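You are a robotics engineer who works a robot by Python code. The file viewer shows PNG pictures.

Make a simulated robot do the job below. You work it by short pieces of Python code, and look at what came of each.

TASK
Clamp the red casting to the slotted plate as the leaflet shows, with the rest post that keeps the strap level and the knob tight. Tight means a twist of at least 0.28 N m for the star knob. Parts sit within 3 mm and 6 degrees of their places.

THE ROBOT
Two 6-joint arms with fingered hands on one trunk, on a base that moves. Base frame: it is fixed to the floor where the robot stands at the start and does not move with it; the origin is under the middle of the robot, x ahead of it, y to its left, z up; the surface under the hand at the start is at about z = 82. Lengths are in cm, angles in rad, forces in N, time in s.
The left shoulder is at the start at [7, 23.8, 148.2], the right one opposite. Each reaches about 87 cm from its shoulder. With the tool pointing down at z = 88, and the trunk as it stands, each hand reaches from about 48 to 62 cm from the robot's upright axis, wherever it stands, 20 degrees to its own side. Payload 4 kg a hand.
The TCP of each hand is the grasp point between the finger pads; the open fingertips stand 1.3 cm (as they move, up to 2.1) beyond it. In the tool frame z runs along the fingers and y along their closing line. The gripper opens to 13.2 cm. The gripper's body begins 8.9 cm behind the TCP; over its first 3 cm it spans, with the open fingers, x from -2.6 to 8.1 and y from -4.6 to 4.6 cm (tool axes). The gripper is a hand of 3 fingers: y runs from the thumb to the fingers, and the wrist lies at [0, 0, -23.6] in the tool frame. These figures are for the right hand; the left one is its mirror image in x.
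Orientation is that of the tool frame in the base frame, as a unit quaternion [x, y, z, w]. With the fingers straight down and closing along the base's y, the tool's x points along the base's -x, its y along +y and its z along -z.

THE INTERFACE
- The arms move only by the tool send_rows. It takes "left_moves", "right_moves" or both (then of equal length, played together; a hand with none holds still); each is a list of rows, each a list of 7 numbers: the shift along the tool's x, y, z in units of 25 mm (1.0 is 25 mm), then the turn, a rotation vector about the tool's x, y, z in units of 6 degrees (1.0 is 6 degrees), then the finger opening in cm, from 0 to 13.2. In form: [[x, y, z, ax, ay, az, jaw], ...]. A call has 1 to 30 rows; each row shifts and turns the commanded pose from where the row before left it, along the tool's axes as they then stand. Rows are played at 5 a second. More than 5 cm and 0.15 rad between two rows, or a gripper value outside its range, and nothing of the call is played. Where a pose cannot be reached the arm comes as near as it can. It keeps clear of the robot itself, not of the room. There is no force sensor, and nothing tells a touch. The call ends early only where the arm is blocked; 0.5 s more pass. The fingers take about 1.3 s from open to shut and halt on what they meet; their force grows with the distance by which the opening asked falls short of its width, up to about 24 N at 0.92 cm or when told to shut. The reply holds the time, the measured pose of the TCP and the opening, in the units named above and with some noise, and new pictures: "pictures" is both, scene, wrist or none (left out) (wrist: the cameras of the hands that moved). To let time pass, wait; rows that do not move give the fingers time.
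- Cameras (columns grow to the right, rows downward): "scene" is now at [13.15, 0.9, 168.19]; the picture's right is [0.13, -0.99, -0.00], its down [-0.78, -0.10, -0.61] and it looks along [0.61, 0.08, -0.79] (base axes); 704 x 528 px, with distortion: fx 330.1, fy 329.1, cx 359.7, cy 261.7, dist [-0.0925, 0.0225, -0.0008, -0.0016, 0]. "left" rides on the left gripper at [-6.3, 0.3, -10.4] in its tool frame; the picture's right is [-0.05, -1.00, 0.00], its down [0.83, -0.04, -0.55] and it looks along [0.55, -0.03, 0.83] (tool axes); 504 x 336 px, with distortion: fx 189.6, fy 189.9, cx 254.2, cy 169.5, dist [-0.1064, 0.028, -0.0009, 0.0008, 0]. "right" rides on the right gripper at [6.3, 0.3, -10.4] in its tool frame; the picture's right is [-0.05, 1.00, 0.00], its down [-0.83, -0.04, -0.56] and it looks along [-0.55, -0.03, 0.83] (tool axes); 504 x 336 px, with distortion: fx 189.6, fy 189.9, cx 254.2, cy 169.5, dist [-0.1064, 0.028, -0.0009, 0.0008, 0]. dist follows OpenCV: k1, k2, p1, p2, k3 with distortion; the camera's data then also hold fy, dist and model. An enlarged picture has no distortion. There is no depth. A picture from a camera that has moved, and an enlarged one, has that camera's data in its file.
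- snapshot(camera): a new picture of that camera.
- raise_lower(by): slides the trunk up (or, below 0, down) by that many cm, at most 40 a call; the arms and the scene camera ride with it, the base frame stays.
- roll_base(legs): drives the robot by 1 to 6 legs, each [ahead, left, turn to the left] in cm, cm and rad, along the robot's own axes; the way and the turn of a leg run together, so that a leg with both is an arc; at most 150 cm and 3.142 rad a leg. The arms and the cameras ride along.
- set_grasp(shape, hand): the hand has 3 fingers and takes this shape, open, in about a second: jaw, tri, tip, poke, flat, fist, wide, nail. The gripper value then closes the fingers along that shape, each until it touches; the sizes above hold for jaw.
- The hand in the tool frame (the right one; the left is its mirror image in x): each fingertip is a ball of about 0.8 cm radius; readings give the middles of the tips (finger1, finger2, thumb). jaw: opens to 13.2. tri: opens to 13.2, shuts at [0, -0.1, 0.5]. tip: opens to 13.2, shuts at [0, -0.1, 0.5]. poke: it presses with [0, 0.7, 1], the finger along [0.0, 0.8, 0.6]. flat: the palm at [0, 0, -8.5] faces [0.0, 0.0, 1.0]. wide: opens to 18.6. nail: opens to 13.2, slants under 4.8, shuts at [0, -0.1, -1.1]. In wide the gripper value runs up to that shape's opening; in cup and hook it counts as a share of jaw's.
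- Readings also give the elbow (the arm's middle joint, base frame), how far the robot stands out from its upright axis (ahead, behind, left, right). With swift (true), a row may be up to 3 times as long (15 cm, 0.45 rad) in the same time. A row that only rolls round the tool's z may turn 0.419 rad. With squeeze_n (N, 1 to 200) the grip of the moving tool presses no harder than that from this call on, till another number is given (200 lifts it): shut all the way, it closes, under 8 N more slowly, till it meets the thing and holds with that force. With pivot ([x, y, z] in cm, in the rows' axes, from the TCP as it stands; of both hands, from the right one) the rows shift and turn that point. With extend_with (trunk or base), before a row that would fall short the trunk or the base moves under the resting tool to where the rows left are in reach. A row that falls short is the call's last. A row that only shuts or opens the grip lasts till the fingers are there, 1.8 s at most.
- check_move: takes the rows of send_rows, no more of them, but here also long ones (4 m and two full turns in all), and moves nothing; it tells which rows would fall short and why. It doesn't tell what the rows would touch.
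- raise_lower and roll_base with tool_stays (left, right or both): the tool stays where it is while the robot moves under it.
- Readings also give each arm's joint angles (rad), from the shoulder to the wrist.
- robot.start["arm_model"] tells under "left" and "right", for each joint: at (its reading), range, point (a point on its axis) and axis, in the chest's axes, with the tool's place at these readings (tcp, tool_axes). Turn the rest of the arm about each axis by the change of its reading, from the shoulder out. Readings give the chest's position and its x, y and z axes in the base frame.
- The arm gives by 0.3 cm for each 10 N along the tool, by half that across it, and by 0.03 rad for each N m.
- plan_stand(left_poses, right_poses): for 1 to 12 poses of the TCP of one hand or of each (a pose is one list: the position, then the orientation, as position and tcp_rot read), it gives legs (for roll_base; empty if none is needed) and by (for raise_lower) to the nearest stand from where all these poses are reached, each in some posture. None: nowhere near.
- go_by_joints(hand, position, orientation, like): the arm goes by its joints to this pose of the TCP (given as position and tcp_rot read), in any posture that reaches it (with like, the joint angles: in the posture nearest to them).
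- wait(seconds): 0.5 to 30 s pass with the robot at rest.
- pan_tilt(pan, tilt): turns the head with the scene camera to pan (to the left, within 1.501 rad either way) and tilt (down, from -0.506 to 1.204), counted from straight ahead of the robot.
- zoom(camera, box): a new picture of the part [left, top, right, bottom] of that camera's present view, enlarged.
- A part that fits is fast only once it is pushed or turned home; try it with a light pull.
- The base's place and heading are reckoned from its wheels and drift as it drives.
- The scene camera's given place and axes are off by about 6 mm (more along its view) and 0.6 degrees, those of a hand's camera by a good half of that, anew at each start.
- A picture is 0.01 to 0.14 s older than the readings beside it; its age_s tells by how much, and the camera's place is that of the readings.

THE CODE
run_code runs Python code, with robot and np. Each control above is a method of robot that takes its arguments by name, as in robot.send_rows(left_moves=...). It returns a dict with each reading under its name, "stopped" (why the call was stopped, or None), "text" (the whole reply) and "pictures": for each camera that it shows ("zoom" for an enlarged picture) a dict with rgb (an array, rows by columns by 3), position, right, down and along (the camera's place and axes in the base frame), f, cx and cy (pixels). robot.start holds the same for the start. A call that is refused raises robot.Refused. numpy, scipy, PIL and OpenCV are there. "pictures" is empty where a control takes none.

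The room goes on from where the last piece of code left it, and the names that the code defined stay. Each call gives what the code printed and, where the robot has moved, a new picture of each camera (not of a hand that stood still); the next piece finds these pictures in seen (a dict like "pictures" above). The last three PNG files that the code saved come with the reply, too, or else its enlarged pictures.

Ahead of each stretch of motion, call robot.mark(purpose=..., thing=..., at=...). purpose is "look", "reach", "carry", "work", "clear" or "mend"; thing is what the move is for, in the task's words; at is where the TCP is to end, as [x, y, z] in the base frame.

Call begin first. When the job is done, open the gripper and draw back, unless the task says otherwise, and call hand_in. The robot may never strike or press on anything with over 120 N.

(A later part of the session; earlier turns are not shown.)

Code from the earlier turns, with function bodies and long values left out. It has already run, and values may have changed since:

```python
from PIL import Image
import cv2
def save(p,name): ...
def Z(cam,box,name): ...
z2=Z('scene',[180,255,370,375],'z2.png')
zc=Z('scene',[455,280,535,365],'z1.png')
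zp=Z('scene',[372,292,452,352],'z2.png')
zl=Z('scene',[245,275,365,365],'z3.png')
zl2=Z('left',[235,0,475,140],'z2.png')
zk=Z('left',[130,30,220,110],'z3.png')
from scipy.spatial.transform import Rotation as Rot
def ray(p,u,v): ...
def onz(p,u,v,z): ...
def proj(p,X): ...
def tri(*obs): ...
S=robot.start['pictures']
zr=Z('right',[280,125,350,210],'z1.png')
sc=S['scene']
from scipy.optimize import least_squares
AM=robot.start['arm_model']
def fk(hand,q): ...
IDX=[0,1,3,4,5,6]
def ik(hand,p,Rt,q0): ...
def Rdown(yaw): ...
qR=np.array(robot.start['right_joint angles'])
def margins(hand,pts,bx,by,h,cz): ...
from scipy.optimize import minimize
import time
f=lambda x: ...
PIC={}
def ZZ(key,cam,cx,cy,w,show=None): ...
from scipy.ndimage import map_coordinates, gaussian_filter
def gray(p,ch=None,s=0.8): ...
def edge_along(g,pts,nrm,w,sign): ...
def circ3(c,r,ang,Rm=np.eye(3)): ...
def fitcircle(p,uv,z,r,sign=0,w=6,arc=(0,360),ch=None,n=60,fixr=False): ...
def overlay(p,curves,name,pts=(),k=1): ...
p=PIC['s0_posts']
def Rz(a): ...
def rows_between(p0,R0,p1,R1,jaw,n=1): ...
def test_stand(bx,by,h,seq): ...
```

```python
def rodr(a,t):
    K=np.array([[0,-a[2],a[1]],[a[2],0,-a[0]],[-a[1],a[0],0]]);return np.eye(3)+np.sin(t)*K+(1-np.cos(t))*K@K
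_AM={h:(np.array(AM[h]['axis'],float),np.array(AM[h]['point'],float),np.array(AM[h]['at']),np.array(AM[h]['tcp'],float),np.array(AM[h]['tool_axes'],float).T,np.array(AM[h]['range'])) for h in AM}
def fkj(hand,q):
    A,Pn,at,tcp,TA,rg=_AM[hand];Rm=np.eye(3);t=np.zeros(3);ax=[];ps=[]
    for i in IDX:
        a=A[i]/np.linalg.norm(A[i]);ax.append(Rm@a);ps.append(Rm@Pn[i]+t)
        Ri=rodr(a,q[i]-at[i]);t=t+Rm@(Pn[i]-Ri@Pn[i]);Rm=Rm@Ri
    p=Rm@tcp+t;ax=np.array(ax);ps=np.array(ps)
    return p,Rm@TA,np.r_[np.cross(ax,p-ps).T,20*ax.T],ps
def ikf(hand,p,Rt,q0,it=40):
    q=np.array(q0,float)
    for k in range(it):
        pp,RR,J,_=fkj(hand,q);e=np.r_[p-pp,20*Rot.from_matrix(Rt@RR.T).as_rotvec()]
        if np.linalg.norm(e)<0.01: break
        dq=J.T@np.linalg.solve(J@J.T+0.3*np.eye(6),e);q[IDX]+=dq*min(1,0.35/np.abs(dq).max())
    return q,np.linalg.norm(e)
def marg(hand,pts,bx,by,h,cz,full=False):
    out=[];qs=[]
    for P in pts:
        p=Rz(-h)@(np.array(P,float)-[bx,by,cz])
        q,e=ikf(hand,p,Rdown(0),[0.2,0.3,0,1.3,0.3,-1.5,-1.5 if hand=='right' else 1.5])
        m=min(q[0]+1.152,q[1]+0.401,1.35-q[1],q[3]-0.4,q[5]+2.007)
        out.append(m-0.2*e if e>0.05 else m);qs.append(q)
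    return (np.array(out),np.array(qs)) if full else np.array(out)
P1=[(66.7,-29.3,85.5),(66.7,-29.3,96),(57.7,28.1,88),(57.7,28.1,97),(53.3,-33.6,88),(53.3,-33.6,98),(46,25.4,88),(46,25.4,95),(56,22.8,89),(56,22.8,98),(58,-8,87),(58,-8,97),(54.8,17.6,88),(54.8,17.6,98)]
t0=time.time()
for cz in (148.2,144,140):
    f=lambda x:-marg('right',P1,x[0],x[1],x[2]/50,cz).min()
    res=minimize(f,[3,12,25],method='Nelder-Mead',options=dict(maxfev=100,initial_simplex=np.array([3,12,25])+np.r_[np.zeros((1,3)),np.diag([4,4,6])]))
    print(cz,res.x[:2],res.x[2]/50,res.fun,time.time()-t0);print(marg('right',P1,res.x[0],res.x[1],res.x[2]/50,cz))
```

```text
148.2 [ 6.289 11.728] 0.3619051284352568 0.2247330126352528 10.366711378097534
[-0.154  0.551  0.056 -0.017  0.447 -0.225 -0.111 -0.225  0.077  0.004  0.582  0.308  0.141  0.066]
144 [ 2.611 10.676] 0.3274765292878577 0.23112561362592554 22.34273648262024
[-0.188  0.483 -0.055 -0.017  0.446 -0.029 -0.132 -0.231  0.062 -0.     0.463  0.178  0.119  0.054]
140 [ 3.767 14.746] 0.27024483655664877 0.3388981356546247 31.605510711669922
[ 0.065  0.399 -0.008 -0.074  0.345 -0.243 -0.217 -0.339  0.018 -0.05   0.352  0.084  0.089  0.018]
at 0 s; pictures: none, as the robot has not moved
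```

```python
from scipy.interpolate import RegularGridInterpolator as RGI
xs=np.arange(10,74,3.);ys=np.arange(-84,7,3.);zs=np.arange(-66,-29,4.)
MG=np.zeros((len(xs),len(ys),len(zs)));t0=time.time()
for k,z in enumerate(zs):
  for i,x in enumerate(xs):
    for j,y in enumerate(ys):
        rr=np.linalg.norm([x-6.7,y+23.8,z+23.6])
        if rr>64.5: MG[i,j,k]=-0.4-0.1*(rr-64.5);continue
        q,e=ikf('right',np.array([x,y,z]),Rdown(0),[0.2,0.3,0,1.3,0.3,-1.5,-1.5],it=14)
        m=min(q[0]+1.152,q[1]+0.401,1.45-q[1],q[3]-0.3,q[5]+2.007)
        MG[i,j,k]=max(-1,min(m,0)-0.2*e if e>0.1 else m)
print(time.time()-t0)
mi=RGI((xs,ys,zs),MG,bounds_error=False,fill_value=-1)
for k in (1,3,5):
    print(zs[k]);print('     '+' '.join('%4d'%x for x in xs[::2]))
    for j in range(len(ys)-1,-1,-2): print('%4d '%ys[j]+' '.join('%4.1f'%m if m>0 else '   .' for m in MG[::2,j,k]))
def best(pts,czs=(148,145,142,139,136),left=False,hs=np.arange(-0.6,1.0,0.05),top=3,ysr=(-20,45)):
    pts=np.array(pts,float);out=[]
    G=np.array([(bx,by) for bx in np.arange(-10,22,1.) for by in np.arange(ysr[0],ysr[1],1.)])
    for cz in czs:
        b=[]
        for h in hs:
            d=pts[None,:,:2]-G[:,None,:];c,s=np.cos(h),np.sin(h)
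            X=np.stack([c*d[...,0]+s*d[...,1],(-s*d[...,0]+c*d[...,1])*(-1 if left else 1),np.broadcast_to(pts[:,2]-cz,d.shape[:2])],-1)
            m=mi(X).min(1);i=m.argmax();b.append((round(m[i],2),*G[i],round(h,2),cz))
        print([tuple(float(v) for v in x) for x in sorted(b,reverse=True)[:top]])
print('all');best(P1)
print('no casting pick');best(P1[2:])
```

```text
38.34630346298218
-62.0
       10   16   22   28   34   40   46   52   58   64   70
   6    .    .    .    .    .    .    .    .    .    .    .
   0    .    .    .    .    .    .    .    .    .    .    .
  -6    .    .    .    .    .    .  0.0  0.1    .    .    .
 -12    .    .    .    .  0.1  0.1  0.1  0.2    .    .    .
 -18  0.1  0.1  0.2  0.2  0.2  0.3  0.3  0.3    .    .    .
 -24  0.2  0.4  0.4  0.4  0.4  0.4  0.4  0.4    .    .    .
 -30  0.2  0.4  0.6  0.6  0.6  0.6  0.5  0.5    .    .    .
 -36  0.2  0.4  0.6  0.7  0.6  0.6  0.6  0.5    .    .    .
 -42  0.2  0.3  0.5  0.7  0.7  0.7  0.7  0.4    .    .    .
 -48  0.1  0.3  0.5  0.7  0.8  0.7  0.6    .    .    .    .
 -54  0.1  0.3  0.5  0.6  0.7  0.7  0.3    .    .    .    .
 -60  0.2  0.4  0.5  0.6  0.6  0.3    .    .    .    .    .
 -66  0.4  0.4  0.5  0.5  0.1    .    .    .    .    .    .
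 -72  0.4  0.3  0.1    .    .    .    .    .    .    .    .
 -78    .    .    .    .    .    .    .    .    .    .    .
 -84    .    .    .    .    .    .    .    .    .    .    .
-54.0
       10   16   22   28   34   40   46   52   58   64   70
   6    .    .    .    .    .    .    .    .    .    .    .
   0    .    .    .    .    .    .    .    .    .    .    .
  -6    .    .    .    .    .    .    .  0.0  0.1    .    .
 -12    .    .    .    .    .  0.0  0.1  0.1  0.2    .    .
 -18    .    .  0.0  0.1  0.2  0.2  0.2  0.3  0.3    .    .
 -24  0.1  0.3  0.4  0.3  0.3  0.3  0.3  0.4  0.4    .    .
 -30  0.1  0.3  0.5  0.4  0.3  0.3  0.3  0.4  0.5    .    .
 -36    .  0.2  0.4  0.5  0.4  0.4  0.4  0.4  0.5    .    .
 -42    .    .  0.3  0.6  0.6  0.5  0.4  0.5  0.3    .    .
 -48    .    .  0.1  0.4  0.6  0.5  0.5  0.6    .    .    .
 -54    .    .    .  0.3  0.5  0.6  0.6  0.3    .    .    .
 -60    .    .    .  0.3  0.5  0.6  0.4    .    .    .    .
 -66    .    .  0.1  0.3  0.5  0.4    .    .    .    .    .
 -72    .  0.1  0.3  0.4  0.2    .    .    .    .    .    .
 -78  0.3  0.2    .    .    .    .    .    .    .    .    .
 -84    .    .    .    .    .    .    .    .    .    .    .
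-46.0
       10   16   22   28   34   40   46   52   58   64   70
   6    .    .    .    .    .    .    .    .    .    .    .
   0    .    .    .    .    .    .    .    .    .    .    .
  -6    .    .    .    .    .    .    .    .  0.1    .    .
 -12    .    .    .    .    .    .  0.0  0.1  0.2  0.2    .
 -18    .    .    .    .  0.1  0.1  0.1  0.2  0.3  0.3    .
 -24  0.0  0.3  0.2  0.1  0.0  0.0  0.1  0.1  0.2  0.4    .
 -30    .  0.2  0.4  0.2  0.1  0.1  0.1  0.2  0.3  0.4    .
 -36    .    .    .  0.5  0.3  0.2  0.2  0.2  0.3  0.3    .
 -42    .    .    .    .  0.5  0.3  0.2  0.3  0.4    .    .
 -48    .    .    .    .  0.2  0.4  0.3  0.3  0.4    .    .
 -54    .    .    .    .  0.1  0.5  0.4  0.4  0.0    .    .
 -60    .    .    .    .  0.1  0.5  0.5  0.3    .    .    .
 -66    .    .    .    .  0.2  0.5  0.4    .    .    .    .
 -72    .    .    .  0.1  0.3  0.3    .    .    .    .    .
 -78    .    .  0.1  0.3    .    .    .    .    .    .    .
 -84    .    .    .    .    .    .    .    .    .    .    .
all
[(-0.23, 6.0, 12.0, 0.35, 148.0), (-0.27, 7.0, 14.0, 0.3, 148.0), (-0.3, 4.0, 10.0, 0.4, 148.0)]
[(-0.21, 3.0, 12.0, 0.35, 145.0), (-0.25, 4.0, 13.0, 0.3, 145.0), (-0.31, 5.0, 14.0, 0.25, 145.0)]
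[(-0.22, 1.0, 11.0, 0.35, 142.0), (-0.25, 3.0, 15.0, 0.3, 142.0), (-0.3, 3.0, 14.0, 0.25, 142.0)]
[(-0.2, -1.0, 10.0, 0.35, 139.0), (-0.24, 0.0, 12.0, 0.3, 139.0), (-0.3, 1.0, 13.0, 0.25, 139.0)]
[(-0.23, -1.0, 13.0, 0.3, 136.0), (-0.27, -3.0, 11.0, 0.35, 136.0), (-0.29, 0.0, 15.0, 0.25, 136.0)]
no casting pick
[(0.1, 0.0, 19.0, 0.45, 148.0), (0.09, 1.0, 21.0, 0.4, 148.0), (0.08, -2.0, 18.0, 0.5, 148.0)]
[(0.13, -1.0, 22.0, 0.4, 145.0), (0.08, 2.0, 25.0, 0.35, 145.0), (0.08, -3.0, 20.0, 0.45, 145.0)]
[(0.12, -5.0, 19.0, 0.4, 142.0), (0.12, -6.0, 18.0, 0.45, 142.0), (0.09, -3.0, 22.0, 0.35, 142.0)]
[(0.07, -6.0, 21.0, 0.35, 139.0), (0.07, -7.0, 20.0, 0.4, 139.0), (0.07, -8.0, 19.0, 0.45, 139.0)]
[(0.03, -7.0, 21.0, 0.3, 136.0), (0.03, -8.0, 20.0, 0.35, 136.0), (0.03, -9.0, 20.0, 0.4, 136.0)]
at 0 s; pictures: none, as the robot has not moved
```

```python
L0=S['left']
for uv in ((295,178),(325,178),(275,155),(277,195),(343,178)): print(uv,[onz(L0,*uv,z)[:2] for z in (20,30)])
for uv in ((305,500),(330,481),(400,490),(421,515)): print(uv,[onz(sc,*uv,z)[:2] for z in (20,30)])
for uv in ((357,408),(395,393),(429,442),(392,459)): print(uv,onz(zc,*uv,82.8))
def test_seq(seq):
    p=np.array(robot.start['right_position']);Rm=Rdown(0);yaw0=0;rows=[];q=qR.copy()
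    for (bx,by,h),P,psi in seq:
        pc=Rz(-h)@(np.array(P,float)-[bx,by,0]);yc=psi-np.degrees(h)
        n=max(1,int(np.ceil(abs(yc-yaw0)/120)))
        for k in range(1,n+1):
            pk=p+(pc-p)/(n-k+1);Rk=Rdown(yaw0+(yc-yaw0)*k/n)
            rows+=rows_between(p,Rm,pk,Rk,8);p,Rm=pk,Rk
            q,e=ikf('right',pk-[0.27,0,148.16],Rm,q)
        yaw0=yc;print(P,psi,pc,q,round(e,2))
    print(robot.check_move(right_moves=[[float(x) for x in r] for r in rows])['text'])
A=(14,8,0);B=(0,20,0.43)
test_seq([(A,(66.7,-29,97),-15),(A,(66.7,-29,84.5),-15),(A,(66.7,-29,97),-15),(B,(57.7,28.1,97),-195),(B,(57.7,28.1,88),-195),(B,(57.7,28.1,97),-195)])
test_seq([(B,(57.7,28.1,97),-15),(B,(58,-8,98),-15),(B,(53.3,-33.6,96),-15),(B,(53.3,-33.6,88),-15),(B,(53.3,-33.6,96),-15),(B,(50,-8,96),-15),(B,(45,25.7,94),-15),(B,(45,25.7,89),-15),(B,(56,22.8,89),-15),(B,(56,22.8,97),-15),(B,(58,-8,97),-15),(B,(58,-8,87),-15)])
```

```text
(295, 178) [array([-10.981,   7.296]), array([-3.768, 10.331])]
(325, 178) [array([-10.067, -11.718]), array([-2.951, -6.67 ])]
(275, 155) [array([ 4.585, 21.55 ]), array([10.15 , 23.076])]
(277, 195) [array([-25.397,  16.831]), array([-16.658,  18.857])]
(343, 178) [array([ -9.523, -23.444]), array([ -2.465, -17.155])]
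(305, 500) [array([11.951, 21.465]), array([12.032, 20.077])]
(330, 481) [array([19.511, 13.279]), array([19.082, 12.444])]
(400, 490) [array([ 19.817, -13.678]), array([ 19.367, -12.694])]
(421, 515) [array([ 12.567, -21.958]), array([ 12.606, -20.416])]
(357, 408) [ 53.85  -32.086  82.8  ]
(395, 393) [ 54.822 -33.927  82.8  ]
(429, 442) [ 52.602 -35.129  82.8  ]
(392, 459) [ 51.565 -33.344  82.8  ]
(66.7, -29, 97) -15 [ 52.7 -37.   97. ] [ 0.383  0.302  0.     1.251  0.28  -1.65  -1.403] 0.0
(66.7, -29, 84.5) -15 [ 52.7 -37.   84.5] [ 0.525  0.227  0.     0.638  0.212 -1.184 -1.506] 0.0
(66.7, -29, 97) -15 [ 52.7 -37.   97. ] [ 0.383  0.302  0.     1.251  0.28  -1.65  -1.403] 0.0
(57.7, 28.1, 97) -195 [ 55.824 -16.691  97.   ] [ 0.477 -0.148  0.     1.156 -0.131 -1.638  2.322] 0.01
(57.7, 28.1, 88) -195 [ 55.824 -16.691  88.   ] [ 0.555 -0.123  0.     0.742 -0.107 -1.304  2.356] 0.0
(57.7, 28.1, 97) -195 [ 55.824 -16.691  97.   ] [ 0.477 -0.148  0.     1.156 -0.131 -1.638  2.322] 0.0
every row is in reach
right fingertips at the last pose, as now bent (base frame): [[51.7, -23.1, 96.5], [49.9, -21.6, 96.5], [60.3, -10.9, 96.6]]
(57.7, 28.1, 97) -15 [ 55.824 -16.691  97.   ] [ 0.477 -0.148  0.     1.156 -0.131 -1.638 -0.82 ] 0.01
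(58, -8, 98) -15 [ 41.048 -49.63   98.   ] [-0.01   0.778  0.     1.51   0.779 -1.519 -0.922] 0.0
(53.3, -33.6, 96) -15 [ 26.104 -70.94   96.   ] [-0.375  1.176  0.     1.017  1.44  -1.05  -1.473] 0.0
(53.3, -33.6, 88) -15 [ 26.104 -70.94   88.   ] [ 0.049  0.899  0.     0.562  1.125 -1.049 -1.749] 0.0
(53.3, -33.6, 96) -15 [ 26.104 -70.94   96.   ] [-0.375  1.176  0.     1.017  1.44  -1.05  -1.473] 0.0
(50, -8, 96) -15 [ 33.776 -46.295  96.   ] [-0.327  0.884  0.     1.755  0.846 -1.365 -0.734] 0.0
(45, 25.7, 94) -15 [ 43.28  -13.578  94.   ] [ 0.052 -0.302  0.     1.603 -0.302 -1.655 -0.889] 0.0
(45, 25.7, 89) -15 [ 43.28  -13.578  89.   ] [ 0.065 -0.261  0.     1.436 -0.26  -1.507 -0.844] 0.0
(56, 22.8, 89) -15 [ 52.069 -20.8    89.   ] [ 0.361 -0.059  0.     1.087 -0.055 -1.451 -0.852] 0.0
(56, 22.8, 97) -15 [ 52.069 -20.8    97.   ] [ 0.337 -0.07   0.     1.375 -0.066 -1.714 -0.865] 0.0
(58, -8, 97) -15 [ 41.048 -49.63   97.   ] [-0.004  0.755  0.     1.482  0.758 -1.504 -0.94 ] 0.0
(58, -8, 87) -15 [ 41.048 -49.63   87.   ] [ 0.098  0.566  0.     1.125  0.588 -1.295 -1.122] 0.0
right hand would fall short: row 1, 7, 8, 9 (row 1: joint 5 at its end (1 is at the shoulder); short by 28.3 cm and 0.524 rad; another posture of the arm reaches the last pose; with extend_with the robot looks for a place from which the rows are in reach)
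right fingertips at the last pose, as now bent (base frame): [[44.5, -43.1, 86.5], [46.4, -44.6, 86.5], [36.0, -55.4, 86.6]]
at 0 s; pictures: scene
```

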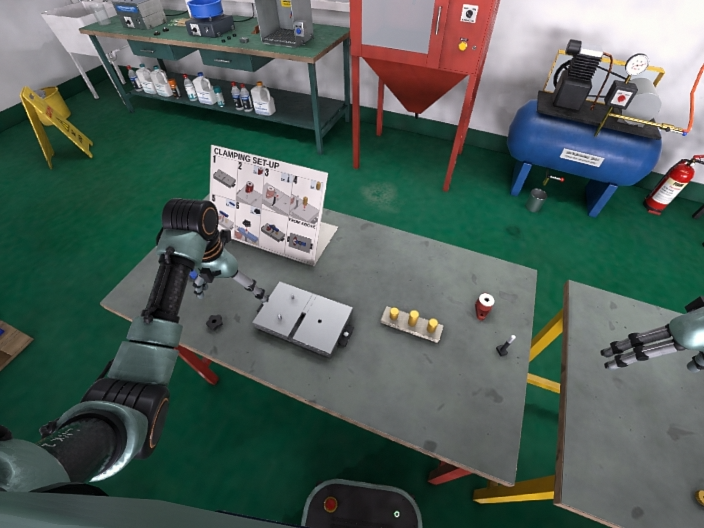

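```python
def chk(seq,hand='right',p=None,Rm=None):
    p=np.array(robot.start['right_position']) if p is None else p;Rm=Rdown(0) if Rm is None else Rm;rows=[]
    for P,yc in seq:
        rows+=rows_between(p,Rm,np.array(P,float),Rdown(yc),3);p,Rm=np.array(P,float),Rdown(yc)
    return robot.check_move(**{hand+'_moves':[[float(x) for x in r] for r in rows]})['text'].split('\n')[0]
for P in [(43.3,-13.6,94),(43.3,-13.6,89),(43.3,-16,89),(43.3,-18,89),(43.3,-20,89),(47,-14,89),(47,-16,89),(47,-18,89),(52,-14,89),(52,-17,89),(56,-14,89),(43.3,-18,95),(47,-16,95)]:
    print(P,chk([((52,-37,97),-15),((50,-25,95),-40),(P,-40)])[:200])
```

```text
(43.3, -13.6, 94) right hand would fall short: row 3 (row 3: the arm would meet the robot's body; short by 5.0 cm and 0.0 rad; no clear posture reaches the last pose from here; it does with the base 7.1 cm ahead and 7.
(43.3, -13.6, 89) right hand would fall short: row 3 (row 3: the arm would meet the robot's body; short by 4.6 cm and 0.0 rad; no clear posture reaches the last pose from here; it does with the base 7.1 cm ahead and 7.
(43.3, -16, 89) right hand would fall short: row 3 (row 3: the arm would meet the robot's body; short by 1.8 cm and 0.0 rad; no clear posture reaches the last pose from here; it does with the base 7.1 cm ahead and 7.
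(43.3, -18, 89) every row is in reach
(43.3, -20, 89) every row is in reach
(47, -14, 89) right hand would fall short: row 3 (row 3: the arm would meet the robot's body; short by 3.3 cm and 0.0 rad; no clear posture reaches the last pose from here; it does with the base 7.1 cm ahead and 7.
(47, -16, 89) right hand would fall short: row 3 (row 3: the arm would meet the robot's body; short by 0.8 cm and 0.0 rad; no clear posture reaches the last pose from here; it does with the base 7.1 cm ahead and 7.
(47, -18, 89) every row is in reach
(52, -14, 89) right hand would fall short: row 3 (row 3: the arm would meet the robot's body; short by 1.6 cm and 0.0 rad; no clear posture reaches the last pose from here; it does with the base 7.1 cm ahead and 7.
(52, -17, 89) every row is in reach
(56, -14, 89) every row is in reach
(43.3, -18, 95) right hand would fall short: row 3 (row 3: the arm would meet the robot's body; short by 0.5 cm and 0.0 rad; no clear posture reaches the last pose from here; it does with the base 7.1 cm ahead and 7.
(47, -16, 95) right hand would fall short: row 3 (row 3: the arm would meet the robot's body; short by 1.8 cm and 0.0 rad; no clear posture reaches the last pose from here; it does with the base 7.1 cm ahead and 7.
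at 0 s; pictures: scene
```

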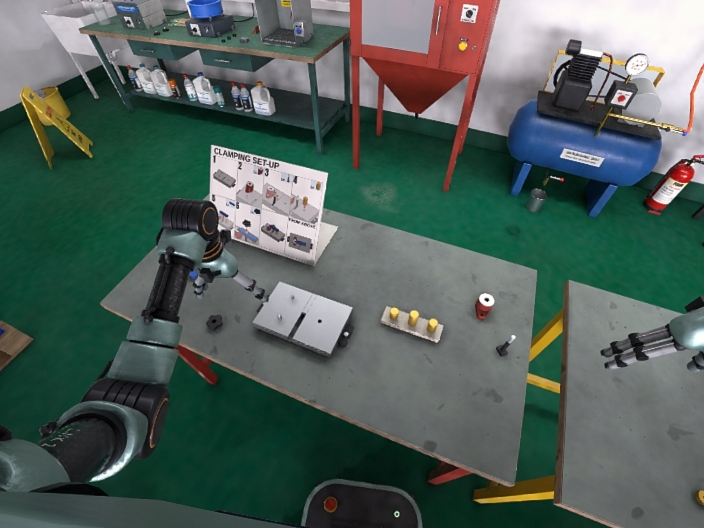

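```python
t0=time.time()
for k,z in enumerate(zs):
  for i,x in enumerate(xs):
    for j,y in enumerate(ys):
        rr=np.linalg.norm([x-6.7,y+23.8,z+23.6])
        if rr>64.5: continue
        q,e=ikf('right',np.array([x,y,z]),Rdown(0),[0.2,0.3,0,1.3,0.3,-1.5,-1.5],it=14)
        m=min(q[0]+1.152,q[1]+0.17,1.45-q[1],(q[3]-0.3)/2,q[5]+2.007)
        MG[i,j,k]=max(-1,min(m,0)-0.2*e if e>0.1 else m)
mi=RGI((xs,ys,zs),MG,bounds_error=False,fill_value=-1)
P1=[(66.7,-29.3,85),(66.7,-29.3,94),(57.7,28.1,87.5),(57.7,28.1,96),(53.3,-33.6,88),(53.3,-33.6,96),(46,25.4,89),(46,25.4,93),(56,22.8,89),(56,22.8,96),(58,-8,86),(58,-8,95),(54.8,17.6,88),(54.8,17.6,96)]
best(P1[2:],czs=(148,146,144,142))
print('plate+posts');best(P1[2:4]+P1[6:],czs=(148,146),hs=np.arange(-0.3,0.8,0.1),top=6,ysr=(0,60))
```

```text
[(0.03, -2.0, 18.0, 0.55, 148.0), (0.01, -4.0, 16.0, 0.6, 148.0), (-0.0, -1.0, 20.0, 0.5, 148.0)]
[(0.06, -4.0, 18.0, 0.55, 146.0), (0.04, 0.0, 23.0, 0.5, 146.0), (0.04, -5.0, 17.0, 0.6, 146.0)]
[(0.02, -4.0, 19.0, 0.5, 144.0), (0.0, -6.0, 18.0, 0.55, 144.0), (-0.01, -1.0, 23.0, 0.45, 144.0)]
[(0.06, -7.0, 19.0, 0.5, 142.0), (0.02, -3.0, 23.0, 0.45, 142.0), (-0.0, -7.0, 17.0, 0.55, 142.0)]
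plate+posts
[(0.3, -3.0, 26.0, 0.6, 148.0), (0.29, 1.0, 33.0, 0.5, 148.0), (0.28, -5.0, 21.0, 0.7, 148.0), (0.27, 6.0, 40.0, 0.4, 148.0), (0.26, 17.0, 50.0, 0.2, 148.0), (0.26, 12.0, 46.0, 0.3, 148.0)]
[(0.28, -4.0, 27.0, 0.6, 146.0), (0.27, -7.0, 21.0, 0.7, 146.0), (0.26, -2.0, 31.0, 0.5, 146.0), (0.24, 0.0, 35.0, 0.4, 146.0), (0.22, 21.0, 55.0, 0.1, 146.0), (0.22, 16.0, 51.0, 0.2, 146.0)]
at 0 s; pictures: none, as the robot has not moved
```

```python
LOG=[]
def short(r,hand):
    print('t',r.get('clock'),'stopped',r['stopped'],'| pos',r[hand+'_position'],'rot',r[hand+'_tcp_rot'],'grip',r[hand+'_grip_width'],'\n tips',r[hand+'_fingertips'],'q',r[hand+'_joint angles'],'\n base',r['robot x, y, heading'],'chest',r['chest position'])
ZZ('r0_bolt','right',311,150,54)
ZZ('s0_bolt','scene',506,346,56)
ZZ('s0_posts2','scene',413,322,90)
robot.mark(purpose='reach',thing='red casting',at=[66.5,-29.3,85.5])
r=robot.roll_base(legs=[[13,9,0]]);LOG.append(r);short(r,'right');print(r['text'])
```

```text
t 2.1 stopped None | pos [53.0, -35.87, 116.15] rot [0.0, 1.0, 0.0, -0.001] grip 13.2 
 tips [[1.21, 7.37, 0.52], [-1.29, 7.33, 0.48], [-0.07, -7.51, 0.41]] q [-0.086, 1.316, 0.0, 1.995, 1.304, -1.595, -1.161] 
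 base [13.01, 9.0, 0.001] chest [13.6, 8.88, 148.17]
clock: 2.1
left_position: [64.11, 44.83, 104.03]
left_tcp_rot: [0.0, 1.0, 0.0, -0.001]
left_grip_width: 13.19
left_shape: jaw
left_fingertips: [[-1.24, 7.38, 0.43], [1.17, 7.36, 0.47], [-0.04, -7.47, 0.4]]
left_joint angles: [0.335, 0.342, 0.0, 1.557, 0.34, -1.892, 1.566]
left_elbow: [32.62, 43.77, 120.77]
right_position: [53.0, -35.87, 116.15]
right_tcp_rot: [0.0, 1.0, 0.0, -0.001]
right_grip_width: 13.2
right_shape: jaw
right_fingertips: [[1.21, 7.37, 0.52], [-1.29, 7.33, 0.48], [-0.07, -7.51, 0.41]]
right_joint angles: [-0.086, 1.316, 0.0, 1.995, 1.304, -1.595, -1.161]
right_elbow: [22.62, -45.92, 139.96]
trunk travel left (down, up): [-92.7, 1.3]
robot x, y, heading: [13.01, 9.0, 0.001]
stands out: [59.6, 26.2, 44.0, 62.0]
chest position: [13.6, 8.88, 148.17]
chest axes: [[1.0, 0.0007, -0.0029], [-0.0007, 1.0, 0.0], [0.0029, 0.0, 1.0]]
head pan, tilt: [0.129, 0.908]
at 2 s; pictures: scene, right, left, 044_zoom.png, 045_zoom.png, 046_zoom.png
```

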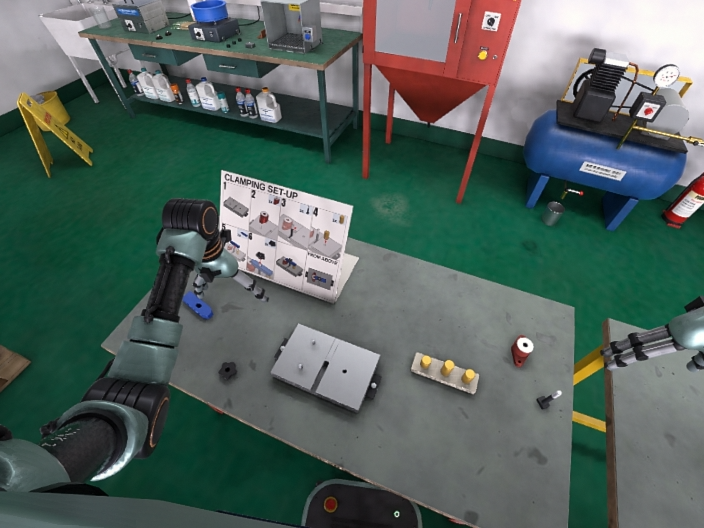

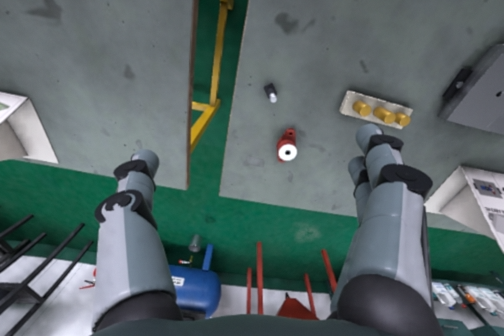

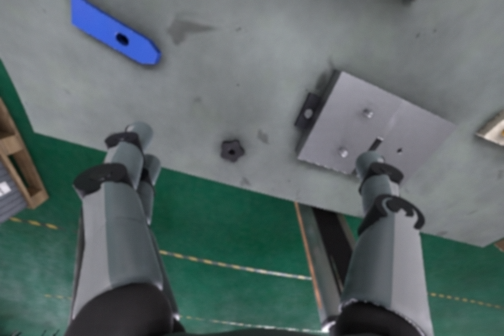

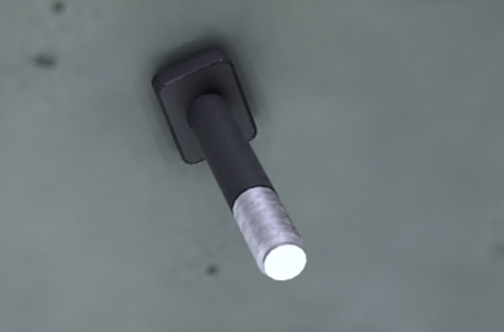

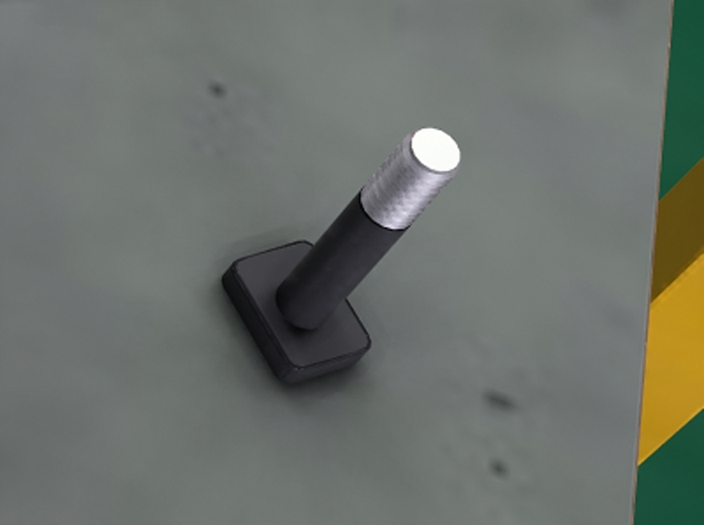

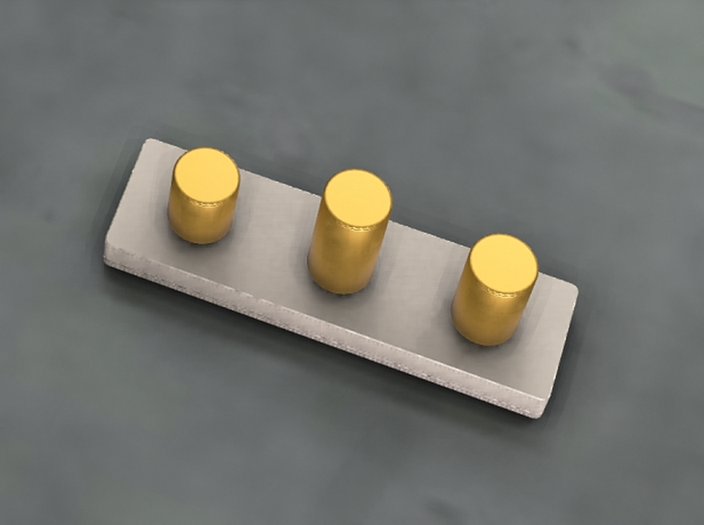

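```python
PIC['s0_full']=S['scene'];PIC['r0_full']=S['right'];PIC['l0_full']=S['left']
PIC['s1_full']=seen['scene'];PIC['r1_full']=seen['right'];PIC['l1_full']=seen['left']
ZZ('s1_plate','scene',327,367,132,'z1.png')
ZZ('s1_leaf','scene',262,252,84,'z2.png')
ZZ('l1_strap','left',115,40,120,'z3.png')
ZZ('s1_cast','scene',521,352,60)
ZZ('s1_bolt','scene',548,400,60)
ZZ('s1_posts','scene',446,372,90)
ZZ('s1_knob','scene',228,371,60)
ZZ('s1_strap','scene',198,305,60)
ZZ('s1_slot','scene',318,380,64)
ZZ('l1_plate','left',372,122,180)
ZZ('l1_knob','left',232,150,60)
ZZ('r1_cast','right',288,145,70)
ZZ('r1_bolt','right',271,93,60)
ZZ('r1_posts','right',376,110,90)
ZZ('r1_plate','right',470,95,120)
print(seen['right']['position'],PIC['r1_cast']['position'],seen['scene']['position'],PIC['s1_cast']['position'],r['pictures']['scene']['position'])
```

```text
[ 46.48 -35.67 126.47] [ 46.48 -35.67 126.47] [ 26.47   9.94 168.18] [ 26.47   9.94 168.18] [ 26.47   9.94 168.18]
at 2 s; pictures: z1.png, z2.png, z3.png
```

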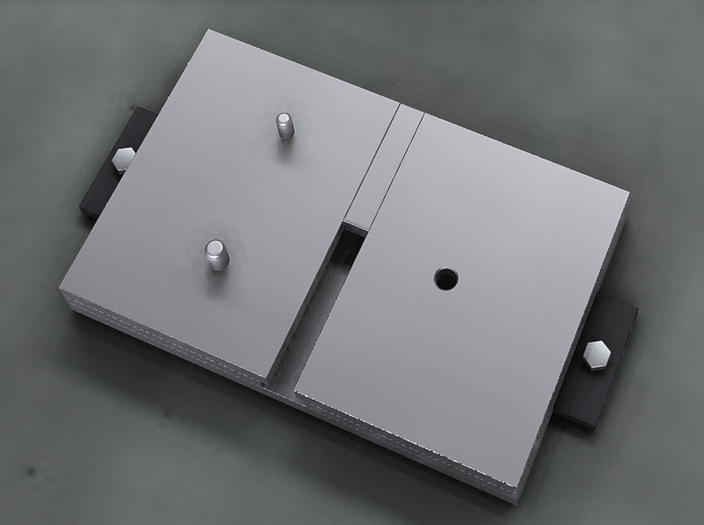

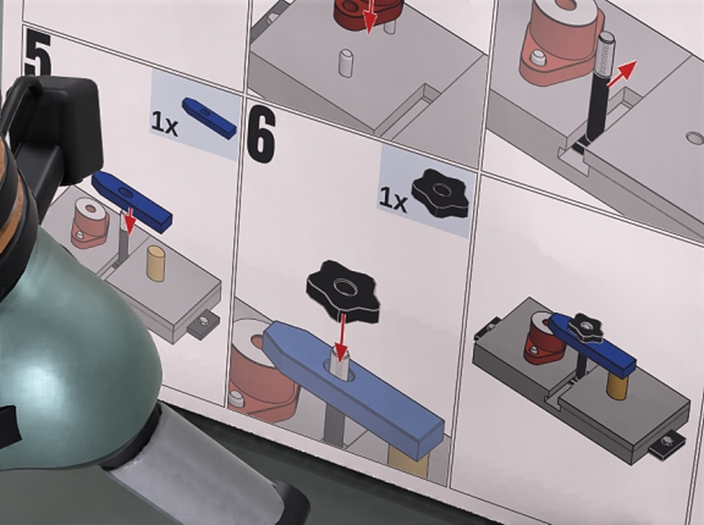

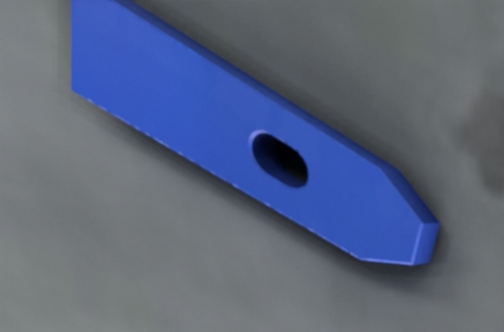

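```python
def mosaic(keys,name,cols=2):
    ims=[PIC[k]['rgb'] for k in keys];h=max(i.shape[0] for i in ims);w=max(i.shape[1] for i in ims)
    M=np.zeros((h*((len(ims)+cols-1)//cols),w*cols,3),np.uint8)
    for n,i in enumerate(ims): M[(n//cols)*h:(n//cols)*h+i.shape[0],(n%cols)*w:(n%cols)*w+i.shape[1]]=i
    Image.fromarray(M).save(name)
mosaic(['s1_cast','s1_bolt','s1_posts','s1_slot'],'z1.png')
mosaic(['r1_cast','r1_bolt','r1_posts','r1_plate'],'z2.png')
mosaic(['s1_knob','s1_strap','l1_plate','l1_knob'],'z3.png')
```

```text
at 2 s; pictures: z1.png, z2.png, z3.png
```

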